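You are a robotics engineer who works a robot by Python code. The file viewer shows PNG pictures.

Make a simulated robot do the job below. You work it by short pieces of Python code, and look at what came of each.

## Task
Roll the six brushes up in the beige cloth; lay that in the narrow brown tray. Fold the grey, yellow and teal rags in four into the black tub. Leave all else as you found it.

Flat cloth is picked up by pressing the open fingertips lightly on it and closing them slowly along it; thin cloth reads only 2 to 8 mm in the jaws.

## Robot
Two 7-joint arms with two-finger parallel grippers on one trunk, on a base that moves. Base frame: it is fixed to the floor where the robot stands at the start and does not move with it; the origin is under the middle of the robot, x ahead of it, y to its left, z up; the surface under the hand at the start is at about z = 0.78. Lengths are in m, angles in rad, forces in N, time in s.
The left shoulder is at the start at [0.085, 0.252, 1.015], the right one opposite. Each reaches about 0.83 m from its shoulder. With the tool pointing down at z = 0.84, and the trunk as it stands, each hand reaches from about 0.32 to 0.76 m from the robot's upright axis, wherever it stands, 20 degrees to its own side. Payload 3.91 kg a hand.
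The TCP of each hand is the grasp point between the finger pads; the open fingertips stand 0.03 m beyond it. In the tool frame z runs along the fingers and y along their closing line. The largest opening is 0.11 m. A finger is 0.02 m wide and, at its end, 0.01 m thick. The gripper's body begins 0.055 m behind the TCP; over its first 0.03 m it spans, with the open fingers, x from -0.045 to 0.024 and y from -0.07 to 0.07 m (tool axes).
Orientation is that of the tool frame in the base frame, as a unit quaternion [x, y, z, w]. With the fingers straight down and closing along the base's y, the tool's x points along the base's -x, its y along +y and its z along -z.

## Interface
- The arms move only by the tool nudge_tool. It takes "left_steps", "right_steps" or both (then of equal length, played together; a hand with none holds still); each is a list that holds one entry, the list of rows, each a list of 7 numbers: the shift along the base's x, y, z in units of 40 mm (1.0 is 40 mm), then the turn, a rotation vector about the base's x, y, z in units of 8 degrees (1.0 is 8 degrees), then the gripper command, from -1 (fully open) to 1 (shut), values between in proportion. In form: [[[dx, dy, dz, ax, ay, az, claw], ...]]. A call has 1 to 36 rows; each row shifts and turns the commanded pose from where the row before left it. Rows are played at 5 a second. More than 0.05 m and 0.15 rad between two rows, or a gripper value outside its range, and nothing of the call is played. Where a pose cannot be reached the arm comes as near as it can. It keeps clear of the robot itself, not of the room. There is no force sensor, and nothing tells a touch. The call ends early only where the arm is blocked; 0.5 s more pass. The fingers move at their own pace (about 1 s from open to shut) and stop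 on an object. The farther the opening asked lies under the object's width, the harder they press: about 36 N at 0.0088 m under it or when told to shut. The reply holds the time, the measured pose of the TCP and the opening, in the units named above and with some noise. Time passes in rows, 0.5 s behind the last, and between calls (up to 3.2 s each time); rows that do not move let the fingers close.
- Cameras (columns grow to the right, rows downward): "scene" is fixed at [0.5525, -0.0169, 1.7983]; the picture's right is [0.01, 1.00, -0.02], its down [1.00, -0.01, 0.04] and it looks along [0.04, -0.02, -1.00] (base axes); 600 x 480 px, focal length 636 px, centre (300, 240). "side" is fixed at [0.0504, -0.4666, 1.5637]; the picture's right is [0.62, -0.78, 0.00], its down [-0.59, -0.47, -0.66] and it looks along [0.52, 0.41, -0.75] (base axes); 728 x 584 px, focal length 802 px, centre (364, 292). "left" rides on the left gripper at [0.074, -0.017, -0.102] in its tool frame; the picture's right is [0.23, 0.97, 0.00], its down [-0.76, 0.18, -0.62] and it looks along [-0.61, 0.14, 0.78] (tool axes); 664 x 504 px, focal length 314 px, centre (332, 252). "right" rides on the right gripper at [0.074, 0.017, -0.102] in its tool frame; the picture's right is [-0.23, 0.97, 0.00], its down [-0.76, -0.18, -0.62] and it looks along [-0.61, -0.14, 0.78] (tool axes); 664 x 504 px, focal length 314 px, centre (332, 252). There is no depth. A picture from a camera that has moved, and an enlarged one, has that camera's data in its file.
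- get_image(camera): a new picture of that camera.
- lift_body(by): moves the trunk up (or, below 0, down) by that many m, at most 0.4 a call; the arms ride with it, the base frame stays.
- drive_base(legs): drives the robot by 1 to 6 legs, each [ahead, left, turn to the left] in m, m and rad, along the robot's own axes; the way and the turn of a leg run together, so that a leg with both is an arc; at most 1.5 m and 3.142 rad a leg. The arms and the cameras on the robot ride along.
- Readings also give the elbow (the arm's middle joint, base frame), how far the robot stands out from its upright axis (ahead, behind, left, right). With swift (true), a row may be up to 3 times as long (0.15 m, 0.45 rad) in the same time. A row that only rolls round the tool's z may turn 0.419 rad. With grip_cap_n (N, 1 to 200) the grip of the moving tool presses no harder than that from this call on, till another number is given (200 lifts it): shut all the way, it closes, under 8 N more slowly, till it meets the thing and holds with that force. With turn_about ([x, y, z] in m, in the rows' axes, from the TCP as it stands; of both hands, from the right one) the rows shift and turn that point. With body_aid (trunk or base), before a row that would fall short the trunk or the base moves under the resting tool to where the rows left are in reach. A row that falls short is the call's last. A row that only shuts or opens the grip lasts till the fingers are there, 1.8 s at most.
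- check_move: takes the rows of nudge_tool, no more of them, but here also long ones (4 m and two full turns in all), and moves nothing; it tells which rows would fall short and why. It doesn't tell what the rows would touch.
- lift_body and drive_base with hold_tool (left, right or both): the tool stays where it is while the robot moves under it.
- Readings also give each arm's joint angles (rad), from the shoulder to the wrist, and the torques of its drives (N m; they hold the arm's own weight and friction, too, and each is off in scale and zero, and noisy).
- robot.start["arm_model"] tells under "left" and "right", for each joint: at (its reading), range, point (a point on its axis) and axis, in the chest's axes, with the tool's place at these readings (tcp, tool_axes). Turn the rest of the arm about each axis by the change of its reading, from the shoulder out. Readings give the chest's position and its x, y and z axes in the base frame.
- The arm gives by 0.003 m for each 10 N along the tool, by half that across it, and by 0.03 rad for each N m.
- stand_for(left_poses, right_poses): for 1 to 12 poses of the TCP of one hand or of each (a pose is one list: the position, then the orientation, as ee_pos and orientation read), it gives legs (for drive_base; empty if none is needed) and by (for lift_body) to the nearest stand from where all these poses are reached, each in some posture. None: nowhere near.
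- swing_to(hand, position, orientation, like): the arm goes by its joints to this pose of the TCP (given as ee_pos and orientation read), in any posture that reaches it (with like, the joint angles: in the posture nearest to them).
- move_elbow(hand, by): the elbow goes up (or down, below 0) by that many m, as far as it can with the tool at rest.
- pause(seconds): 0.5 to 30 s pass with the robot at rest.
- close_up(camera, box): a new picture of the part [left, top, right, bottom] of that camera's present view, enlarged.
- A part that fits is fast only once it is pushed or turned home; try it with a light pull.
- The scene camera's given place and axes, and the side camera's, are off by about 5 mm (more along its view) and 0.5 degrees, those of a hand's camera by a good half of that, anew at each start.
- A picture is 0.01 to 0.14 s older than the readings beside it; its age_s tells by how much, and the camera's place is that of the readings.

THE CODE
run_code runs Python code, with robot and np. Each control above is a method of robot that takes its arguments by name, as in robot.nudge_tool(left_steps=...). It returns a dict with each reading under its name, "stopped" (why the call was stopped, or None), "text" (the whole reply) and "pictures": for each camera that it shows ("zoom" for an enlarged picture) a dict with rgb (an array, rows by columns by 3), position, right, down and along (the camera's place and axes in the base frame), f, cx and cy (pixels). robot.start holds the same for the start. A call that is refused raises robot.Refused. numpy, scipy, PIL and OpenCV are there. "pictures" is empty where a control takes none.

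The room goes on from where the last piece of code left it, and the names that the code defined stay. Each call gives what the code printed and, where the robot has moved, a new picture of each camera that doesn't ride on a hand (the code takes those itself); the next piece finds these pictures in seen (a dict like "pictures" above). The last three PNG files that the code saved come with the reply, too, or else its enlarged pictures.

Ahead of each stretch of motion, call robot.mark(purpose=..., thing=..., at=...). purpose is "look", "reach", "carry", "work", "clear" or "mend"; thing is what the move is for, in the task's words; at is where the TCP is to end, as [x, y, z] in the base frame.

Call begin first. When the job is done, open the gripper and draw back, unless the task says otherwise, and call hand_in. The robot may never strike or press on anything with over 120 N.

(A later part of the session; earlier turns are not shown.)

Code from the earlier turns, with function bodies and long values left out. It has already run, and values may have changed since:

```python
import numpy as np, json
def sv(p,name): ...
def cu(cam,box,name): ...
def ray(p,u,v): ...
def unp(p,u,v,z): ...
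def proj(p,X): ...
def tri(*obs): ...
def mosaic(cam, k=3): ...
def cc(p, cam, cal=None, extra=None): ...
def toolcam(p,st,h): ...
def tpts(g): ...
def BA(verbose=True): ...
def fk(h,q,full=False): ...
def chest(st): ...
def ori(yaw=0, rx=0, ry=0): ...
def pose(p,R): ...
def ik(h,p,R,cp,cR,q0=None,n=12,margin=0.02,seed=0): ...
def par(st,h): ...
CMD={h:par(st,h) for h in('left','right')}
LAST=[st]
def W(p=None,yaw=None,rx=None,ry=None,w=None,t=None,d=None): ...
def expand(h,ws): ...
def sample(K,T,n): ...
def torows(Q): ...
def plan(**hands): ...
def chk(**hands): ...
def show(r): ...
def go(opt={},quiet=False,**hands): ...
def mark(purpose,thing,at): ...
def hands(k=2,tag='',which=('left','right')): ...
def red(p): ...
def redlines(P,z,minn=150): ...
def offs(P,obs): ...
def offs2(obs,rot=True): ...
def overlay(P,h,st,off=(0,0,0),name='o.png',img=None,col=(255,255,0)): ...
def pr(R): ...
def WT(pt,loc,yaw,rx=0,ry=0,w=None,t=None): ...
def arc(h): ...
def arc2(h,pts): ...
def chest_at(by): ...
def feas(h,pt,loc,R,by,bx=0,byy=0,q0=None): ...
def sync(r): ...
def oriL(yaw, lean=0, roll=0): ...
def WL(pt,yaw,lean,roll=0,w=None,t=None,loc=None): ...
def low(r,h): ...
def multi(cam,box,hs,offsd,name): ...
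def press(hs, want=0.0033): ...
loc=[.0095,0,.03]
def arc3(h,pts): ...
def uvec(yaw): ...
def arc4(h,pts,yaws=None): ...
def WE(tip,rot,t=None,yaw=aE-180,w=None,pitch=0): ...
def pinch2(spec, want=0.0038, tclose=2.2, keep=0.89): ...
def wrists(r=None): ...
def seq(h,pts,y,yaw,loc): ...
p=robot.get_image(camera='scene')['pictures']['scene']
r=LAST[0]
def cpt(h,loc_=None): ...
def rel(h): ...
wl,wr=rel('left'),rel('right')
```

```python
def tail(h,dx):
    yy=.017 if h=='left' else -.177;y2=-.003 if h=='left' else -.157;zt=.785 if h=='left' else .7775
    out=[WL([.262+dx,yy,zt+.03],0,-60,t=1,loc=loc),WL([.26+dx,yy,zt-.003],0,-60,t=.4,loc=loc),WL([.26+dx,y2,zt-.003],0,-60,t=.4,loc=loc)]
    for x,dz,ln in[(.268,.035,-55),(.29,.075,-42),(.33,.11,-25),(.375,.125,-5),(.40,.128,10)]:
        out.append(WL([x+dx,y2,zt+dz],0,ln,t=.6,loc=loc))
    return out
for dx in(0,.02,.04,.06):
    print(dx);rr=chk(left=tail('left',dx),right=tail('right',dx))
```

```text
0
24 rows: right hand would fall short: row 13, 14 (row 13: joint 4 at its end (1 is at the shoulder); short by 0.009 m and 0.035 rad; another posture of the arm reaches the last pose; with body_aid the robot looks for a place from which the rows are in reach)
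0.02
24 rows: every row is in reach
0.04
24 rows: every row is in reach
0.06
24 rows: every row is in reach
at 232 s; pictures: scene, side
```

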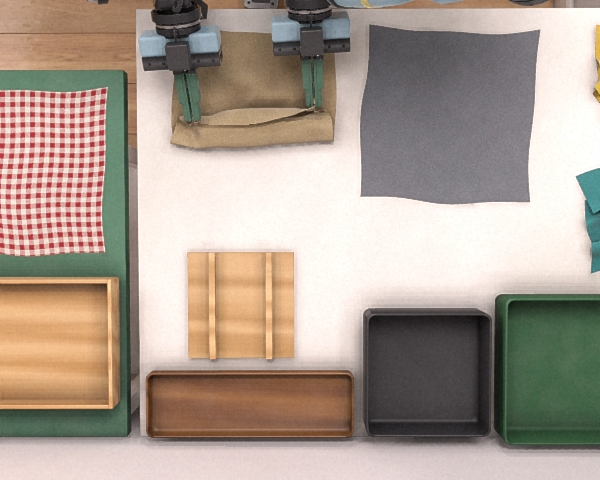

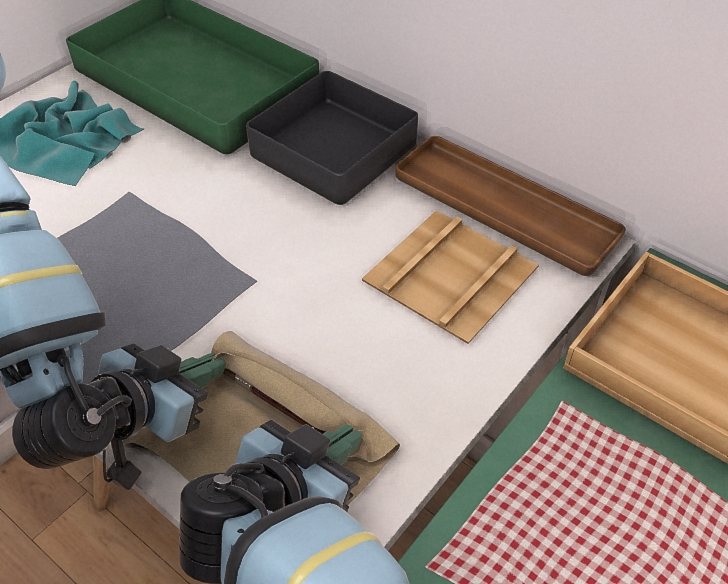

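```python
def tail(h,dx,pts):
    yy=.017 if h=='left' else -.177;y2=-.003 if h=='left' else -.157;zt=.785 if h=='left' else .7775
    out=[WL([.265+dx,yy,zt+.022],0,-60,t=1,loc=loc),WL([.26+dx,yy,zt-.003],0,-60,t=.4,loc=loc),WL([.26+dx,y2,zt-.003],0,-60,t=.4,loc=loc)]
    for x,dz,ln in pts:
        out.append(WL([x+dx,y2,zt+dz],0,ln,t=.6,loc=loc))
    return out
for pts in([(.272,.03,-60),(.297,.065,-57),(.337,.10,-42),(.378,.12,-17),(.405,.126,10)],[(.275,.03,-57),(.302,.06,-48),(.34,.09,-30),(.38,.11,-10),(.405,.12,10)]):
    rr=chk(left=tail('left',0,pts),right=tail('right',0,pts))
```

```text
35 rows: every row is in reach
24 rows: every row is in reach
at 232 s; pictures: scene, side
```

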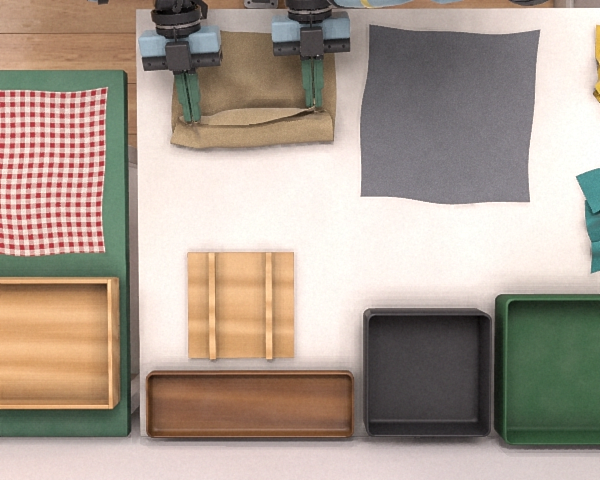

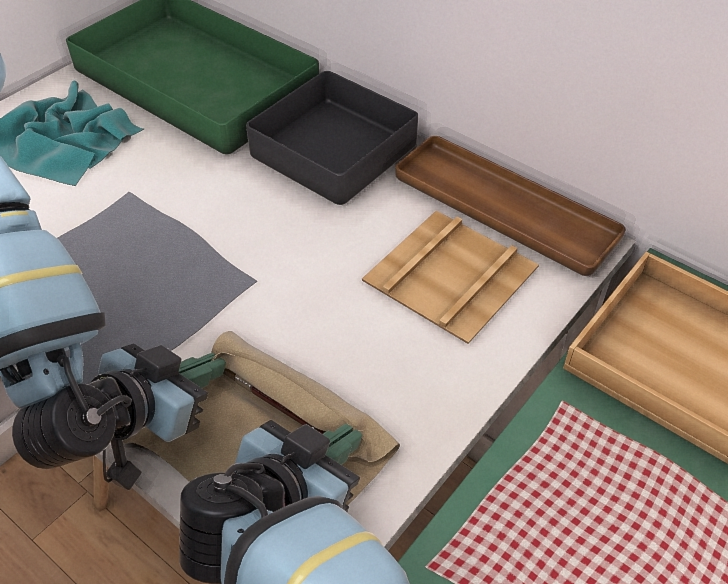

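```python
wl,wr=rel('left'),rel('right')
mark('work','beige cloth',wl[0]['p']);go(left=wl[:1],right=wr[:1],quiet=True)
mark('clear','beige cloth',wl[2]['p']);r=go(left=wl[1:3],right=wr[1:3])
Ps=cc(cu('scene',[150,20,350,180],'a.png'),'scene')
Pd=cc(cu('side',[120,290,440,546],'b.png'),'side')
```

```text
left [0.3258 0.0207 0.8432] ang [  1.2   1.7 -58. ] w 0.0397 err mm [ 0.7 -0.1 -0.8] deg [-0.1 -0.1  0. ] tq [16.05, -2.62, 8.17, 0.11, -0.62, -0.49, 0.02]
right [ 0.3437 -0.1879  0.8363] ang [  1.    2.  -57.8] w 0.0397 err mm [ 0.6 -0.7 -0.2] deg [0.2 0.2 0.2] tq [14.18, 0.67, 7.29, 4.71, -0.78, -0.25, -0.3]
t 235.0 stopped None chest [-0.0791, 0.0003, 1.1407]
at 235 s; pictures: scene, side, a.png, b.png
```

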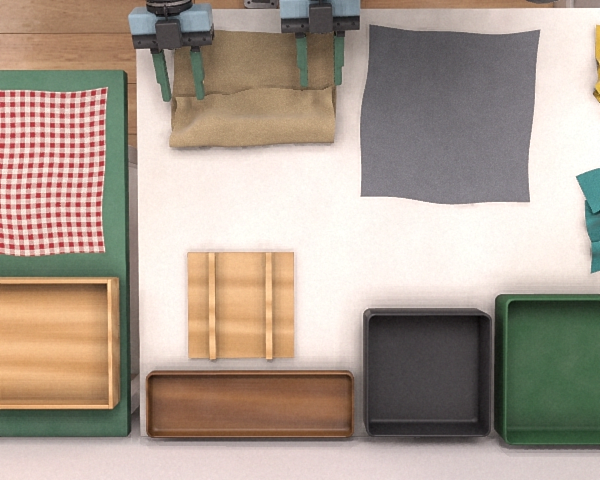

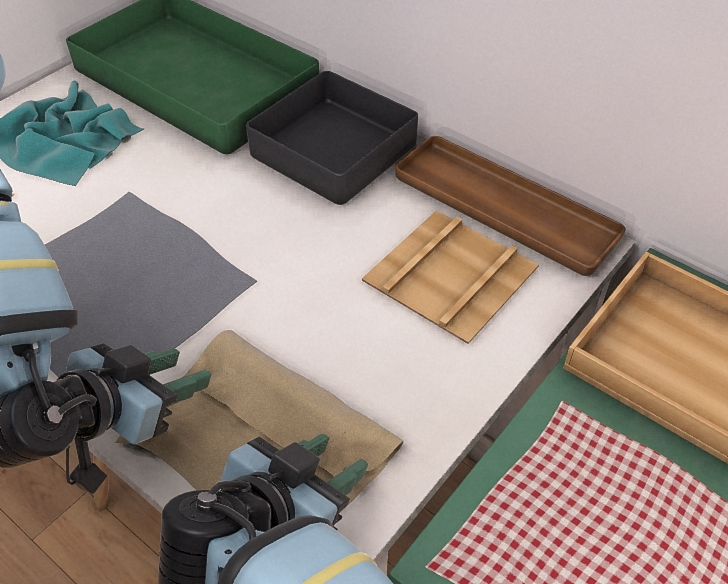

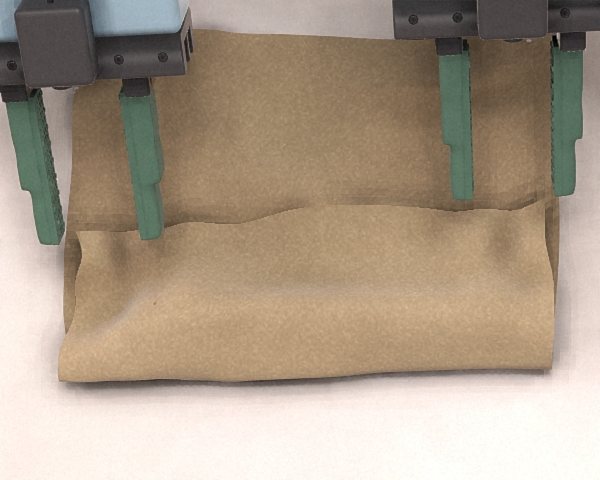

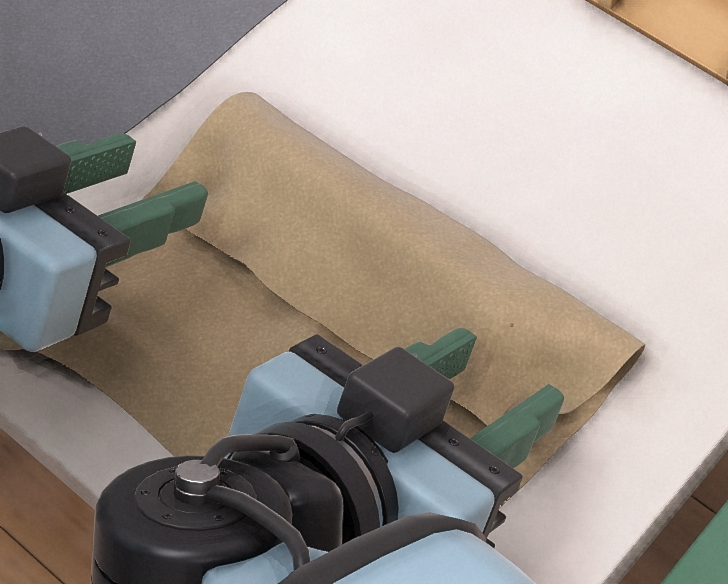

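```python
wl=[WL([.275,.017,.785+.028],0,-60,w=.044,t=1.0,loc=loc)];wr=[WL([.275,-.177,.7775+.028],0,-60,w=.044,t=1.0,loc=loc)]
rr=chk(left=wl,right=wr);assert 'every row' in rr['text']
mark('reach','beige cloth',wl[0]['p']);r=go(left=wl,right=wr)
Ps=cc(cu('scene',[150,0,350,160],'a.png'),'scene')
Pd=cc(cu('side',[90,320,410,576],'b.png'),'side')
Pz=cc(cu('scene',[180,100,230,140],'c.png'),'scene')
```

```text
5 rows: every row is in reach
left [0.2539 0.017  0.836 ] ang [  0.   0. -60.] w 0.0435 err mm [ 0.1  0.  -0.2] deg [ 0. -0.  0.] tq [15.17, -1.97, 7.38, 1.86, -0.62, -0.5, 0.05]
right [ 0.2539 -0.1782  0.8292] ang [ -0.1  -0.1 -59.8] w 0.0437 err mm [ 0.1 -1.2  0.5] deg [ 0.1  0.2 -0.1] tq [11.7, 0.97, 5.66, 5.01, -0.86, -0.16, -0.2]
t 237.0 stopped None chest [-0.079, -0.0, 1.1397]
at 237 s; pictures: scene, side, a.png, b.png, c.png
```

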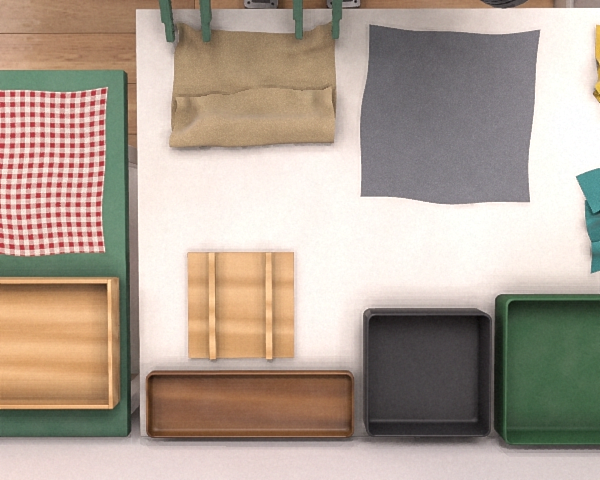

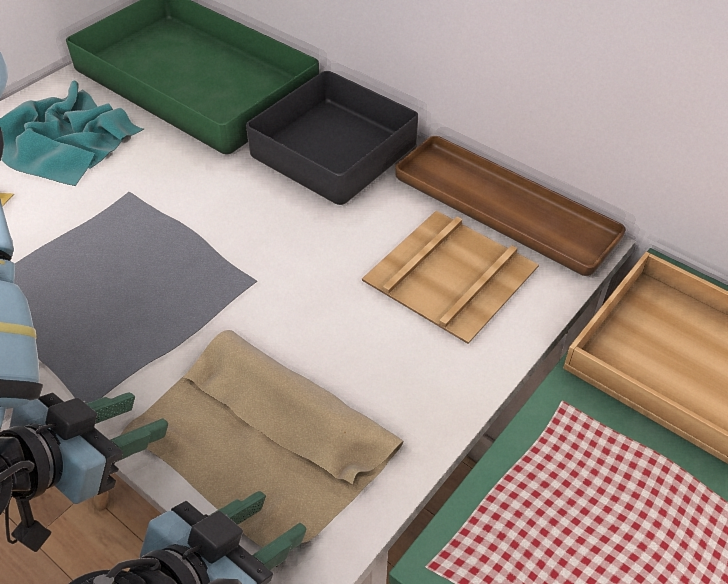

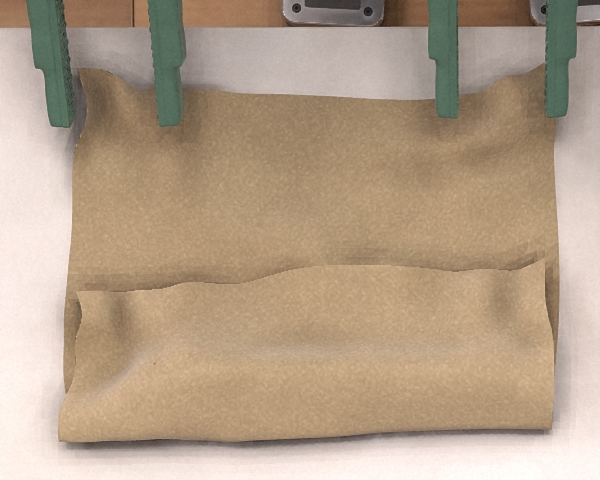

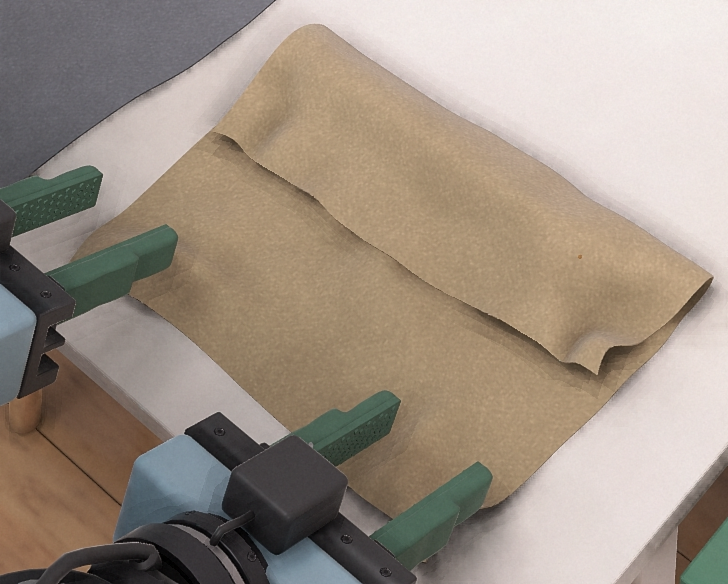

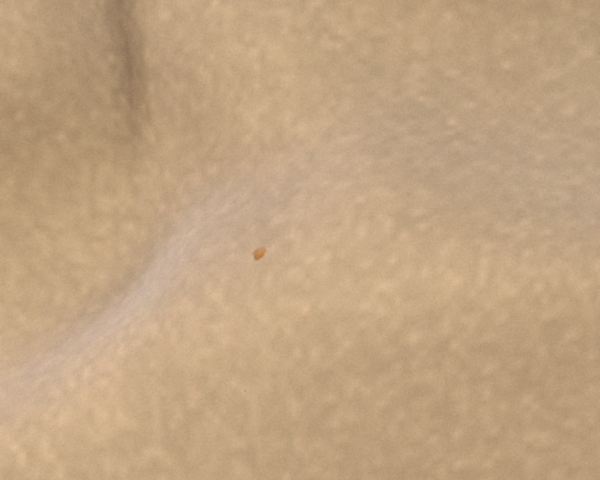

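```python
for u,v in[(78,68),(110,73),(150,88),(200,92),(300,95),(400,99),(460,90),(500,77),(545,65),(88,110),(75,150),(552,130),(78,292),(300,267),(545,260),(60,440),(300,437),(552,429)]:
    print((u,v),unp(Ps,u,v,.782).round(4))
H=hands(2,'_a')
```

```text
(78, 68) [ 0.2421 -0.2046  0.782 ]
(110, 73) [ 0.2449 -0.1878  0.782 ]
(150, 88) [ 0.253  -0.1669  0.782 ]
(200, 92) [ 0.2555 -0.1406  0.782 ]
(300, 95) [ 0.2578 -0.0879  0.782 ]
(400, 99) [ 0.2606 -0.0352  0.782 ]
(460, 90) [ 0.2563 -0.0035  0.782 ]
(500, 77) [0.2498 0.0177 0.782 ]
(545, 65) [0.2439 0.0415 0.782 ]
(88, 110) [ 0.2641 -0.1998  0.782 ]
(75, 150) [ 0.2849 -0.2071  0.782 ]
(552, 130) [0.2778 0.0448 0.782 ]
(78, 292) [ 0.3593 -0.2069  0.782 ]
(300, 267) [ 0.3478 -0.0893  0.782 ]
(545, 260) [0.3458 0.0403 0.782 ]
(60, 440) [ 0.4371 -0.218   0.782 ]
(300, 437) [ 0.4372 -0.0907  0.782 ]
(552, 429) [0.4348 0.043  0.782 ]
at 237 s; pictures: left_a.png, right_a.png
```

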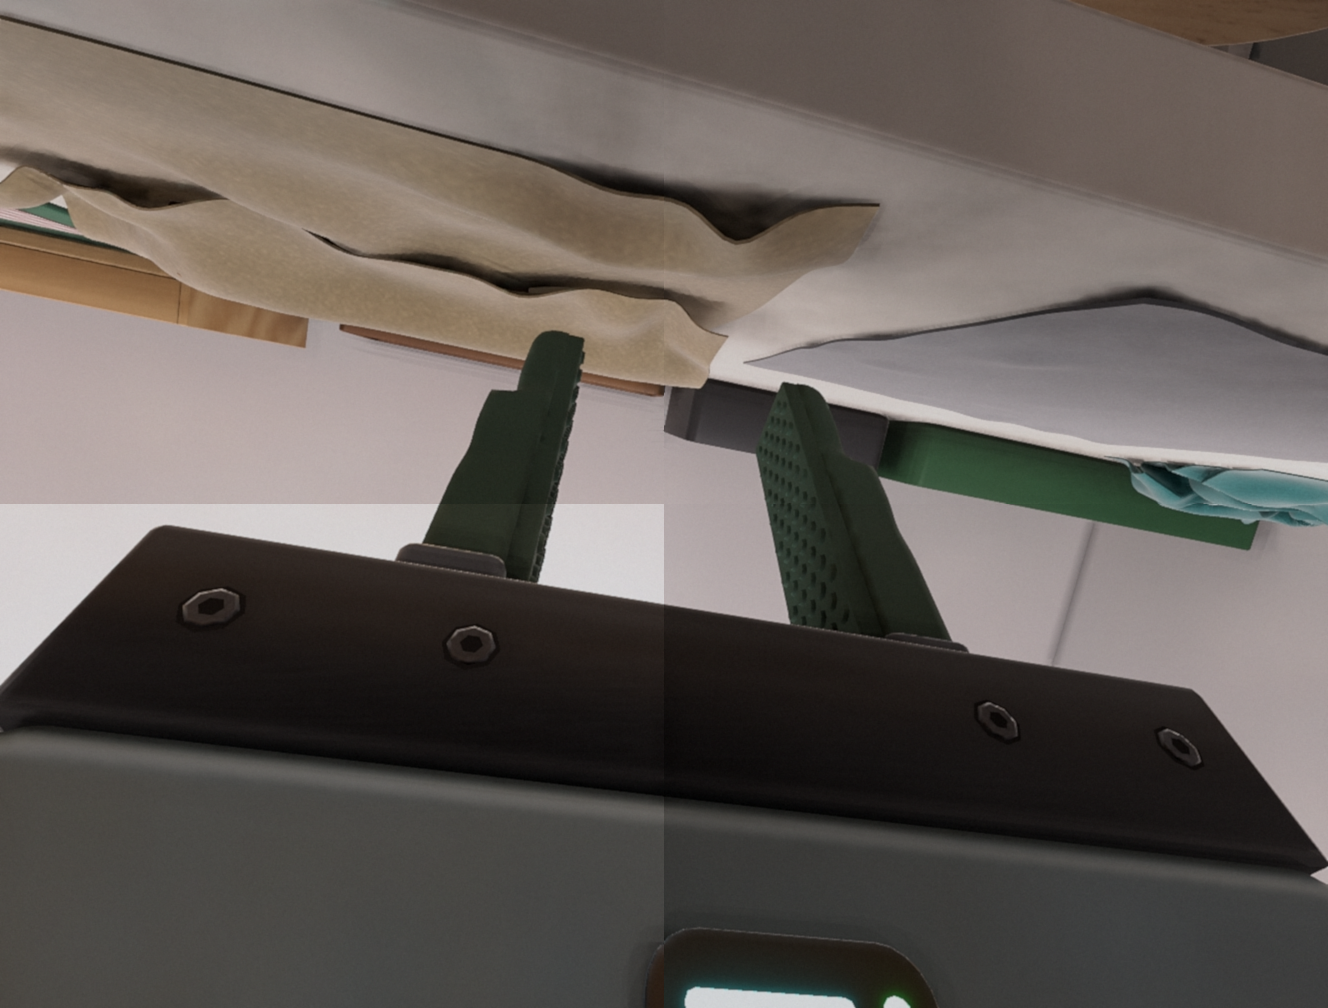

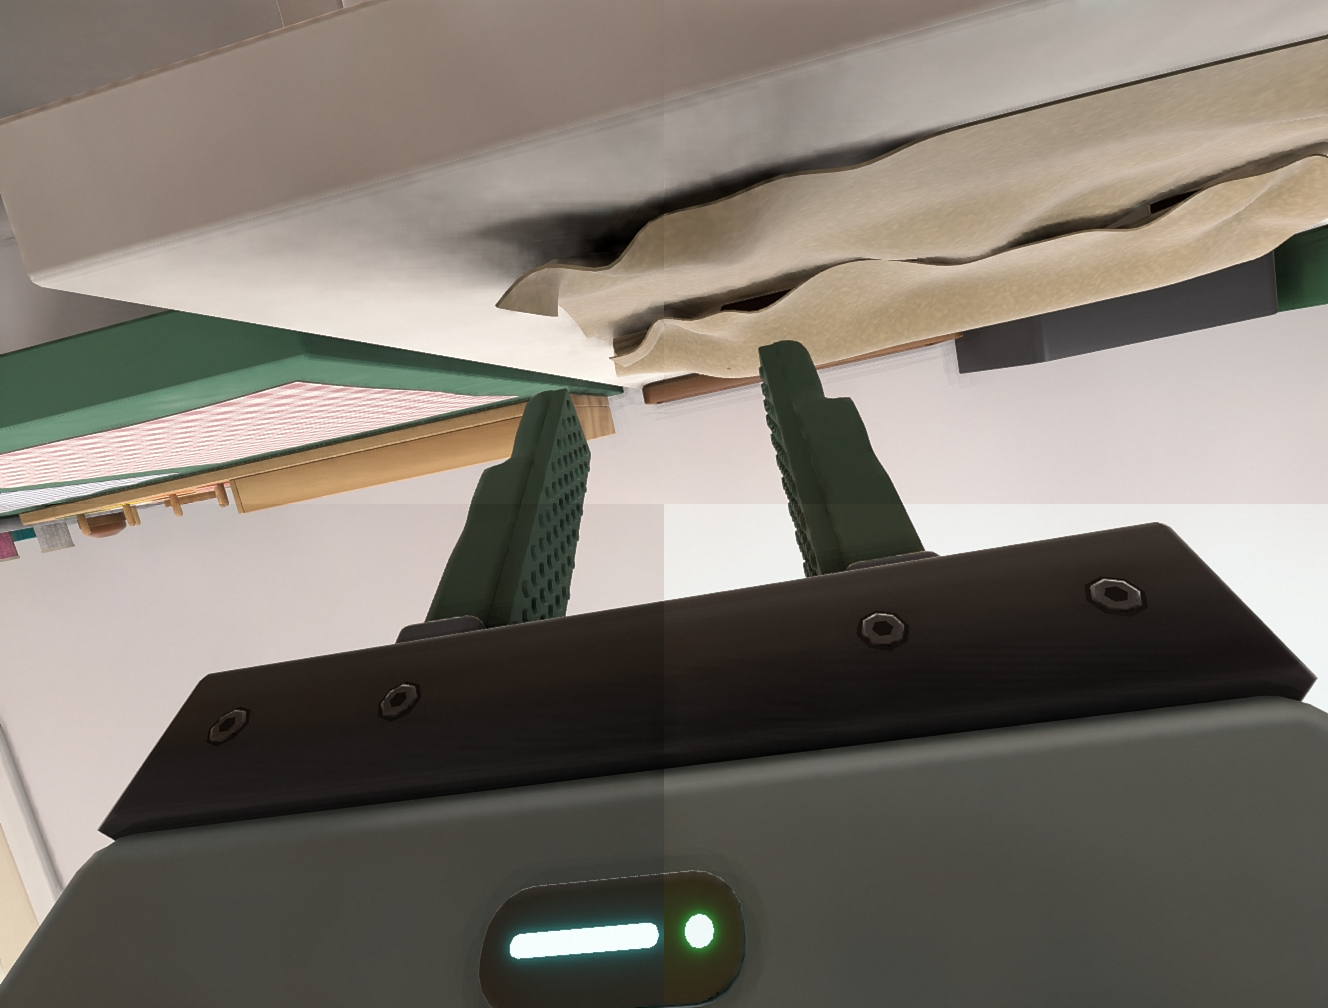

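```python
PL=cc(H['left'],'left');PR=cc(H['right'],'right')
print(tri((Ps,78,68),(PR,497,306)),tri((Ps,110,73),(PR,605,266)),tri((Ps,128,84),(PR,660,215)),tri((Ps,88,110),(PR,558,316)))
print(tri((Ps,500,77),(PL,738,243)),tri((Ps,545,65),(PL,879,204)))
for u,v in[(660,215),(790,175),(870,163),(930,133)]:print(unp(PR,u,v,.782).round(4))
for u,v in[(520,156),(600,188),(680,204),(830,207),(879,204)]:print(unp(PL,u,v,.787).round(4))
```

```text
(array([ 0.2451, -0.2027,  0.7915]), [0.0001, 0.0001]) (array([ 0.2474, -0.1841,  0.7889]), [0.0025, 0.0025]) (array([ 0.251 , -0.1742,  0.7817]), [0.0042, 0.0042]) (array([ 0.2669, -0.1975,  0.7916]), [0.0005, 0.0005])
(array([0.2528, 0.0181, 0.7923]), [0.0008, 0.0008]) (array([0.2443, 0.0408, 0.7829]), [0.0006, 0.0006])
[ 0.2478 -0.1699  0.782 ]
[ 0.2438 -0.1469  0.782 ]
[ 0.2479 -0.1328  0.782 ]
[ 0.2405 -0.125   0.782 ]
[ 0.2532 -0.0216  0.787 ]
[ 0.2592 -0.0075  0.787 ]
[0.2569 0.0075 0.787 ]
[0.24   0.0304 0.787 ]
[0.2338 0.0361 0.787 ]
at 237 s; pictures: none, as the robot has not moved
```

```python
wl=[WL([.263,.016,.785+.012],0,-60,t=.4,loc=loc),WL([.262,.016,.785-.003],0,-60,t=.6,loc=loc)]
wr=[WL([.262,-.178,.7775+.012],0,-60,t=.4,loc=loc),WL([.261,-.178,.7775-.003],0,-60,t=.6,loc=loc)]
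rr=chk(left=wl,right=wr);assert 'every row' in rr['text']
mark('reach','beige cloth',wl[-1]['p']);r=go(left=wl,right=wr)
print(low(r,'left'),low(r,'right'))
Ps=cc(cu('scene',[150,0,350,160],'a.png'),'scene')
H=hands(1,'_a')
```

```text
5 rows: every row is in reach
left [0.2409 0.0163 0.8077] ang [  0.2  -0.  -60.5] w 0.0435 err mm [0.1 0.3 2.5] deg [-0.2 -0.5  0. ] tq [10.04, -3.73, 5.6, 1.55, 0.19, 0.81, 0.03]
right [ 0.2398 -0.1783  0.8009] ang [ -0.4   0.  -60.4] w 0.0437 err mm [ 0.  -0.3  3.2] deg [ 0.4 -0.4 -0.2] tq [7.24, 1.27, 2.39, 5.09, 0.27, 0.42, -0.32]
t 238.4 stopped None chest [-0.0798, 0.0001, 1.1412]
(array([[ 0.2624, -0.0085,  0.7847],
       [ 0.2623,  0.041 ,  0.7846]]), np.float64(-0.16)) (array([[ 0.2611, -0.2031,  0.7777],
       [ 0.2613, -0.1534,  0.778 ]]), np.float64(0.37))
at 238 s; pictures: scene, side, a.png, left_a.png, right_a.png
```

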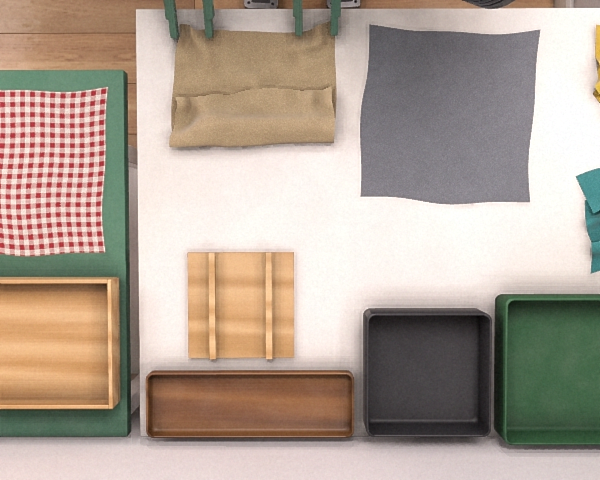

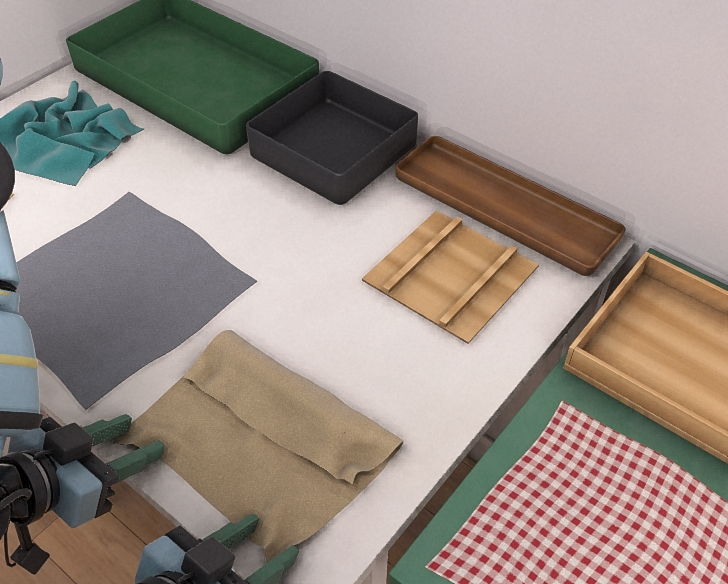

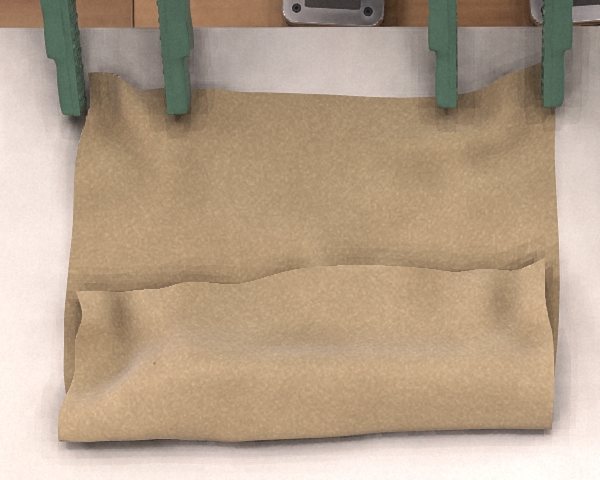

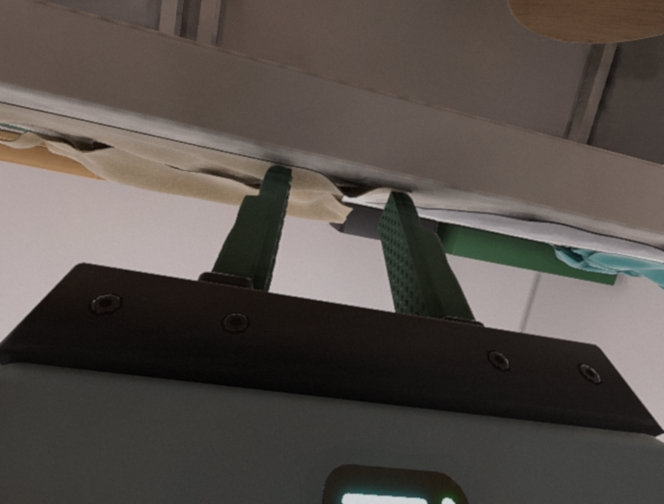

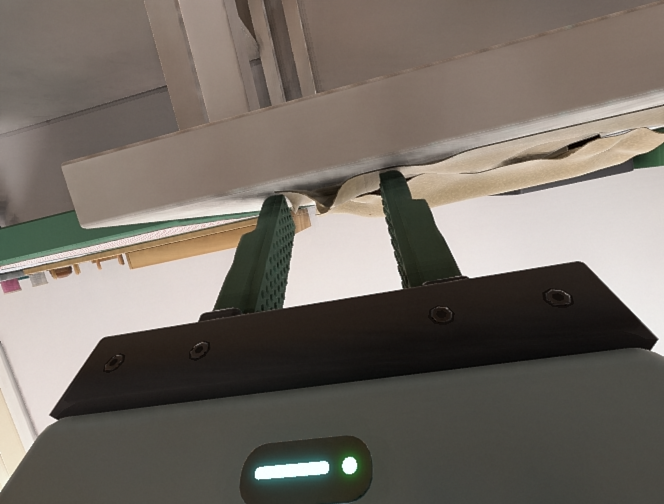

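```python
r=pinch2({'left':(0,-1),'right':(0,1)},want=.0035,keep=.8)
Ps=cc(cu('scene',[150,0,350,160],'a.png'),'scene')
H=hands(1,'_a');print(cpt('left'),cpt('right'),wrists())
```

```text
13 rows: every row is in reach
left [ 0.2406 -0.0014  0.8076] ang [  0.2   0.3 -60.7] w 0.003 err mm [-0.2  0.2  3.4] deg [-0.1 -0.7  0.4] tq [10.5, -3.83, 6.13, 1.67, 0.19, 1.21, 0.02]
right [ 0.2397 -0.1608  0.801 ] ang [  0.    0.2 -60.8] w 0.0027 err mm [-0.1 -0.4  3.6] deg [ 0.  -0.8  0.2] tq [8.4, 0.35, 2.7, 4.18, 0.56, 0.62, -0.16]
t 245.9 stopped None chest [-0.0802, 0.0004, 1.1402]
[ 0.262  -0.0016  0.781 ] [ 0.261  -0.1604  0.7742] 0.1589486709601562
at 246 s; pictures: scene, side, a.png, left_a.png, right_a.png
```

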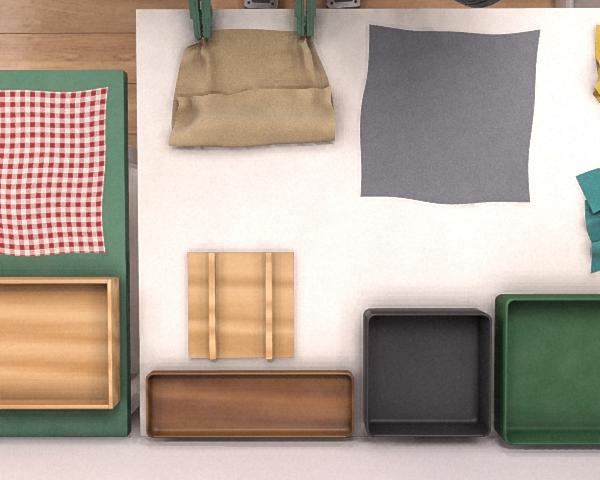

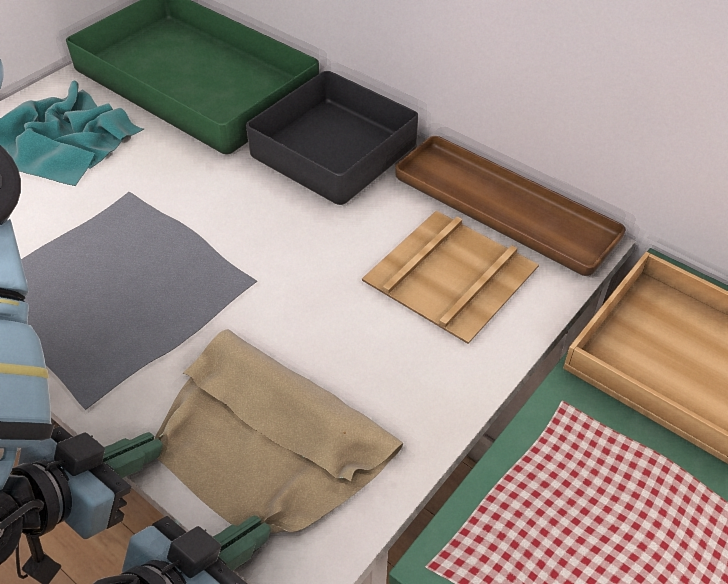

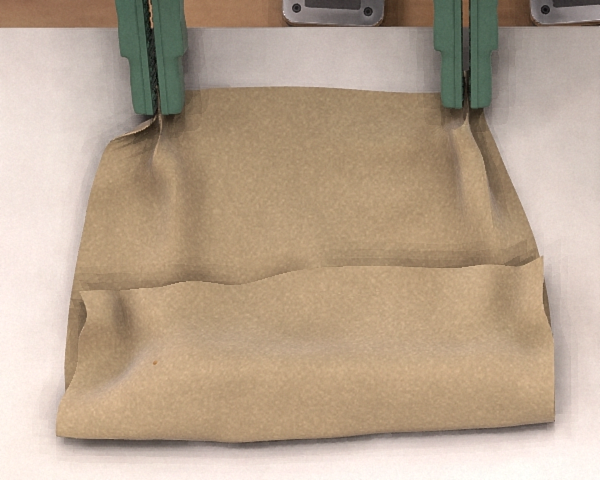

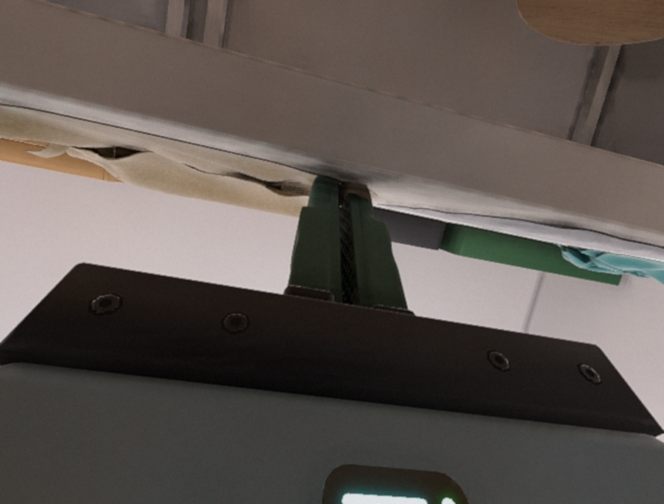

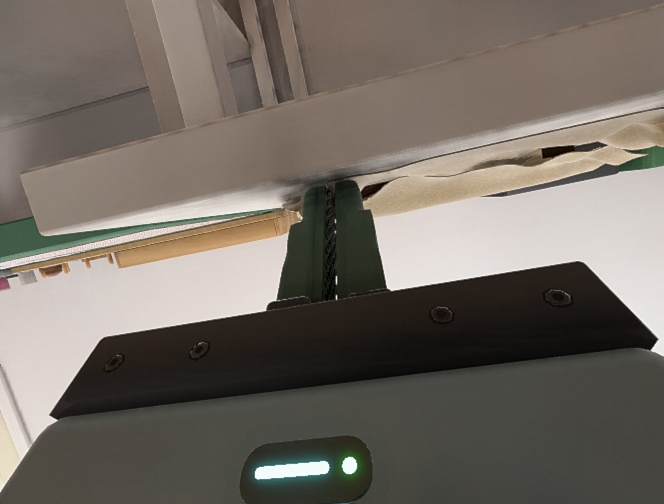

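```python
def arcT(h,pts):
    zt=.785 if h=='left' else .7775;out=[]
    for x,dz,ln,t in pts:
        f=np.clip((x-.27)/.14,0,1)
        y=(-.0016-.002*f) if h=='left' else (-.1604-.003*f)
        dx=(-.003*f) if h=='left' else (.004*f)
        out.append(WL([x+dx,y,zt+dz],0,ln,t=t,loc=loc))
    return out
pts=[(.263,.008,-60,.4),(.275,.034,-57,.5),(.302,.066,-48,.6),(.34,.097,-30,.7),(.38,.114,-10,.7),(.41,.121,10,.8)]
wl,wr=arcT('left',pts),arcT('right',pts)
rr=chk(left=wl,right=wr);assert 'every row' in rr['text']
mark('work','beige cloth',wl[-1]['p']);r=go(left=wl,right=wr)
Pd=cc(cu('side',[120,270,440,526],'b.png'),'side')
H=hands(1,'_a')
```

```text
19 rows: every row is in reach
left [ 0.421  -0.0037  0.9332] ang [-0.1  0.4  9.9] w 0.0019 err mm [-0.6 -0.1 -0.7] deg [ 0.3 -0.1 -0.1] tq [22.4, -1.43, 9.04, -0.65, -0.04, 0.04, 0.05]
right [ 0.4279 -0.1643  0.9265] ang [-0.1  0.2  9.6] w 0.0027 err mm [-0.7 -0.9  0.1] deg [ 0.2 -0.4 -0.1] tq [22.08, -0.57, 9.12, 1.72, -0.05, 0.04, -0.23]
t 250.1 stopped None chest [-0.0794, -0.0001, 1.1408]
at 250 s; pictures: scene, side, b.png, left_a.png, right_a.png
```

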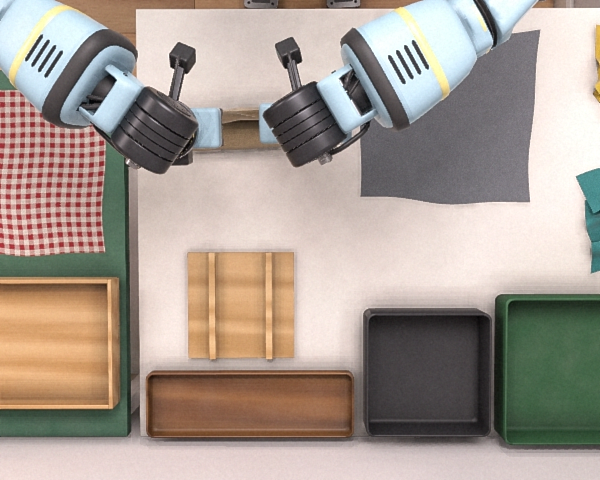

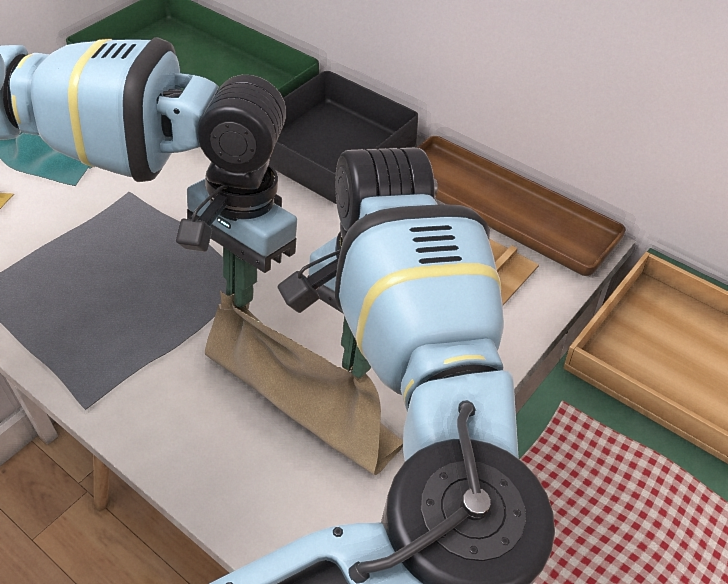

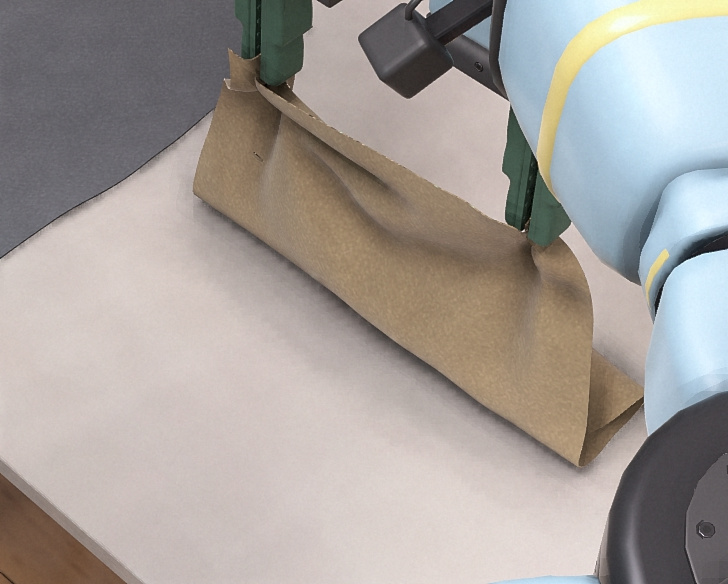

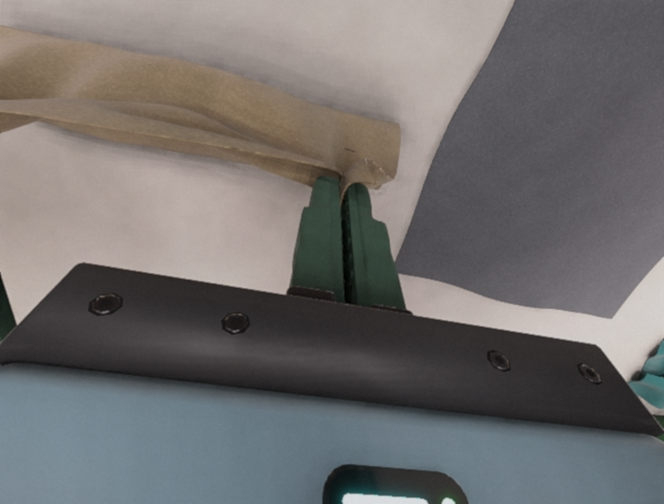

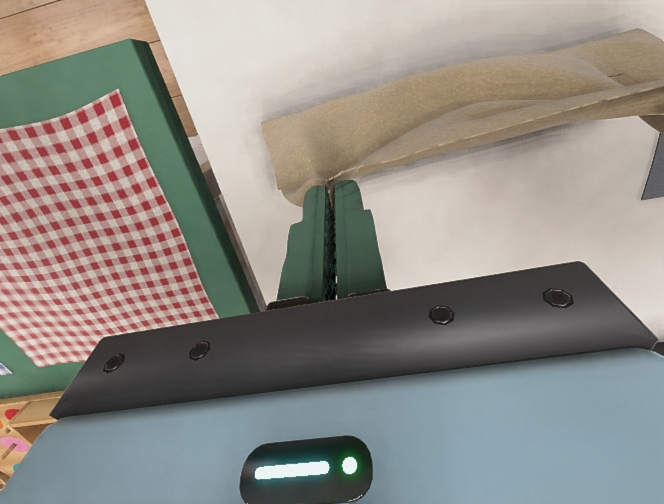

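```python
mark('work','beige cloth',CMD['left'][:3])
r=robot.drive_base(legs=[[.2,0,0]],hold_tool='both');sync(r);show(r);print(r['text'][:300]);print(cpt('left'),cpt('right'))
Pd=cc(cu('side',[120,270,440,526],'b.png'),'side')
H=hands(1,'_a')
```

```text
left [ 0.4237 -0.0041  0.9331] ang [-0.2  0.1 10. ] w 0.0019 err mm [0. 0. 0.] deg [-0.  0.  0.] tq [17.3, -1.91, 10.14, -0.89, 0.11, 0.1, -0.03]
right [ 0.431  -0.1653  0.9263] ang [-0.4 -0.1 10.1] w 0.0027 err mm [0. 0. 0.] deg [ 0. -0.  0.] tq [15.42, -1.38, 7.95, 1.79, -0.06, 0.11, -0.2]
t 254.7 stopped None chest [0.1232, -0.0005, 1.1391]
clock: 254.7
left_ee_pos: [0.4237, -0.0041, 0.9331]
left_orientation: [0.002, 0.996, 0.001, -0.087]
left_grip_width: 0.0019
left_joint angles: [2.121, 0.244, -1.67, 1.962, 1.777, -1.449, 1.691]
left_joint torques: [17.3, -1.91, 10.14, -0.89, 0.11, 0.1, -0.03]
left_elbow: [0.4709, 0.3019, 1.151]
righ
[ 0.4091 -0.004   0.9052] [ 0.4164 -0.1653  0.8984]
at 255 s; pictures: scene, side, b.png, left_a.png, right_a.png
```

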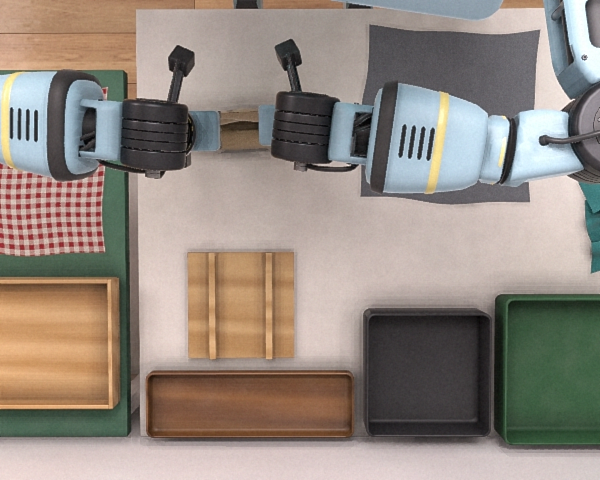

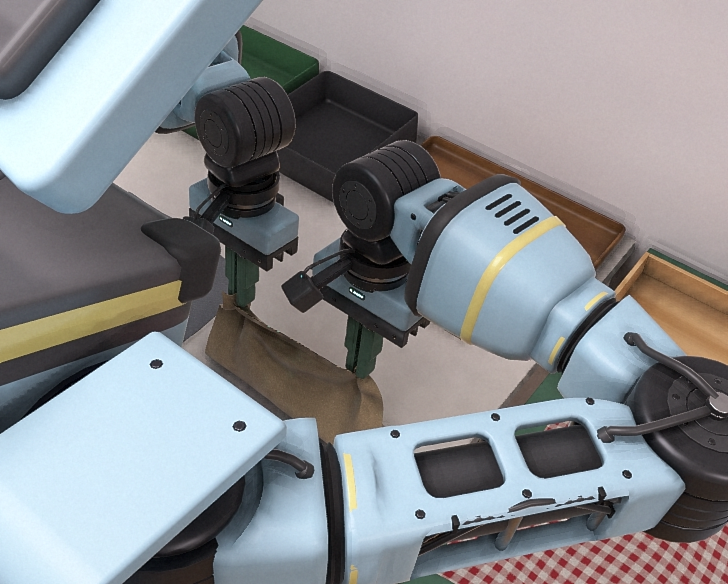

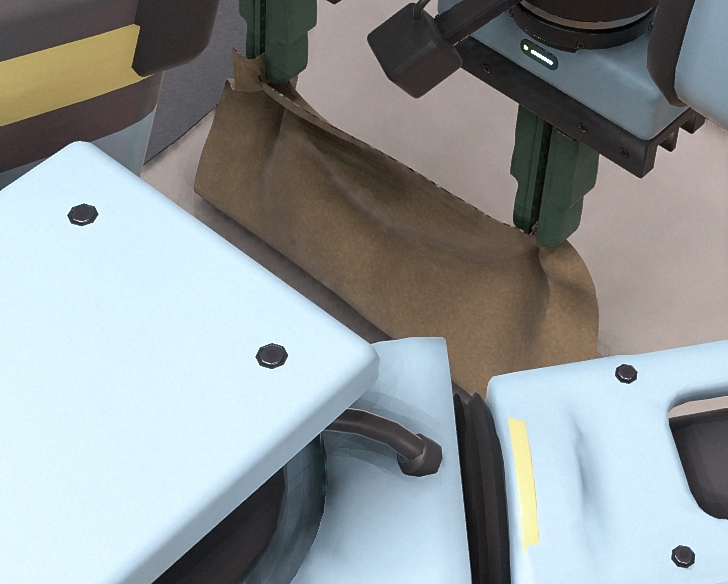

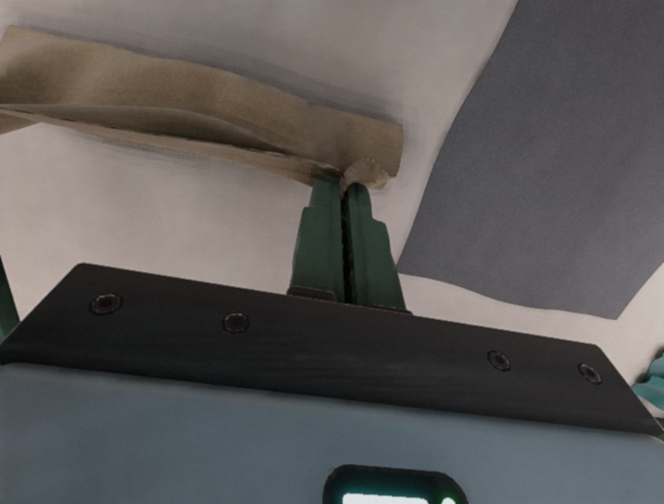

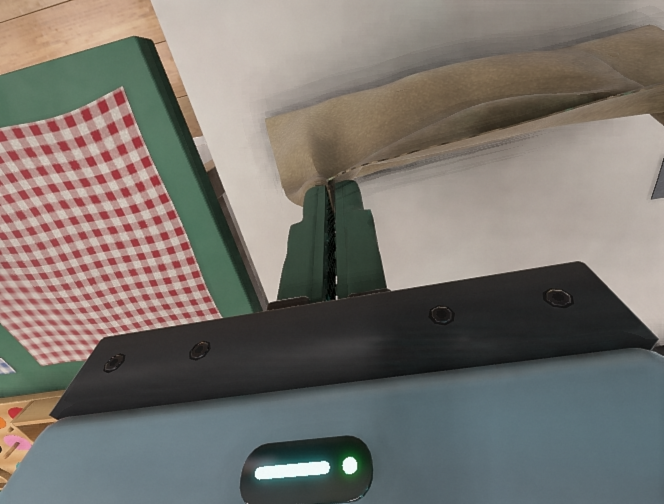

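```python
pts=[(.44,.112,22,.6),(.472,.09,38,.7),(.493,.058,50,.7),(.497,.034,56,.6)]
wl,wr=arcT('left',pts),arcT('right',pts)
rr=chk(left=wl,right=wr);assert 'every row' in rr['text']
mark('work','beige cloth',wl[-1]['p']);r=go(left=wl,right=wr)
H=hands(2,'_a');Ps=cc(cu('scene',[150,40,350,200],'a.png'),'scene')
```

```text
13 rows: every row is in reach
left [ 0.5234 -0.0033  0.8286] ang [ 0.1 -0.2 55.9] w 0.0019 err mm [-0.8  0.3  0.7] deg [ 0.  -0.1  0.3] tq [21.15, -4.97, 6.19, -0.06, 0.36, -0.37, -0.01]
right [ 0.5305 -0.163   0.8206] ang [ 0.2  0.1 55.9] w 0.0027 err mm [-0.7  0.4  0.2] deg [ 0.3 -0.1 -0. ] tq [21.6, -1.02, 6.77, 0.49, 0.3, -0.41, -0.25]
t 258.0 stopped None chest [0.1224, -0.0004, 1.1399]
at 259 s; pictures: scene, side, left_a.png, right_a.png, a.png
```

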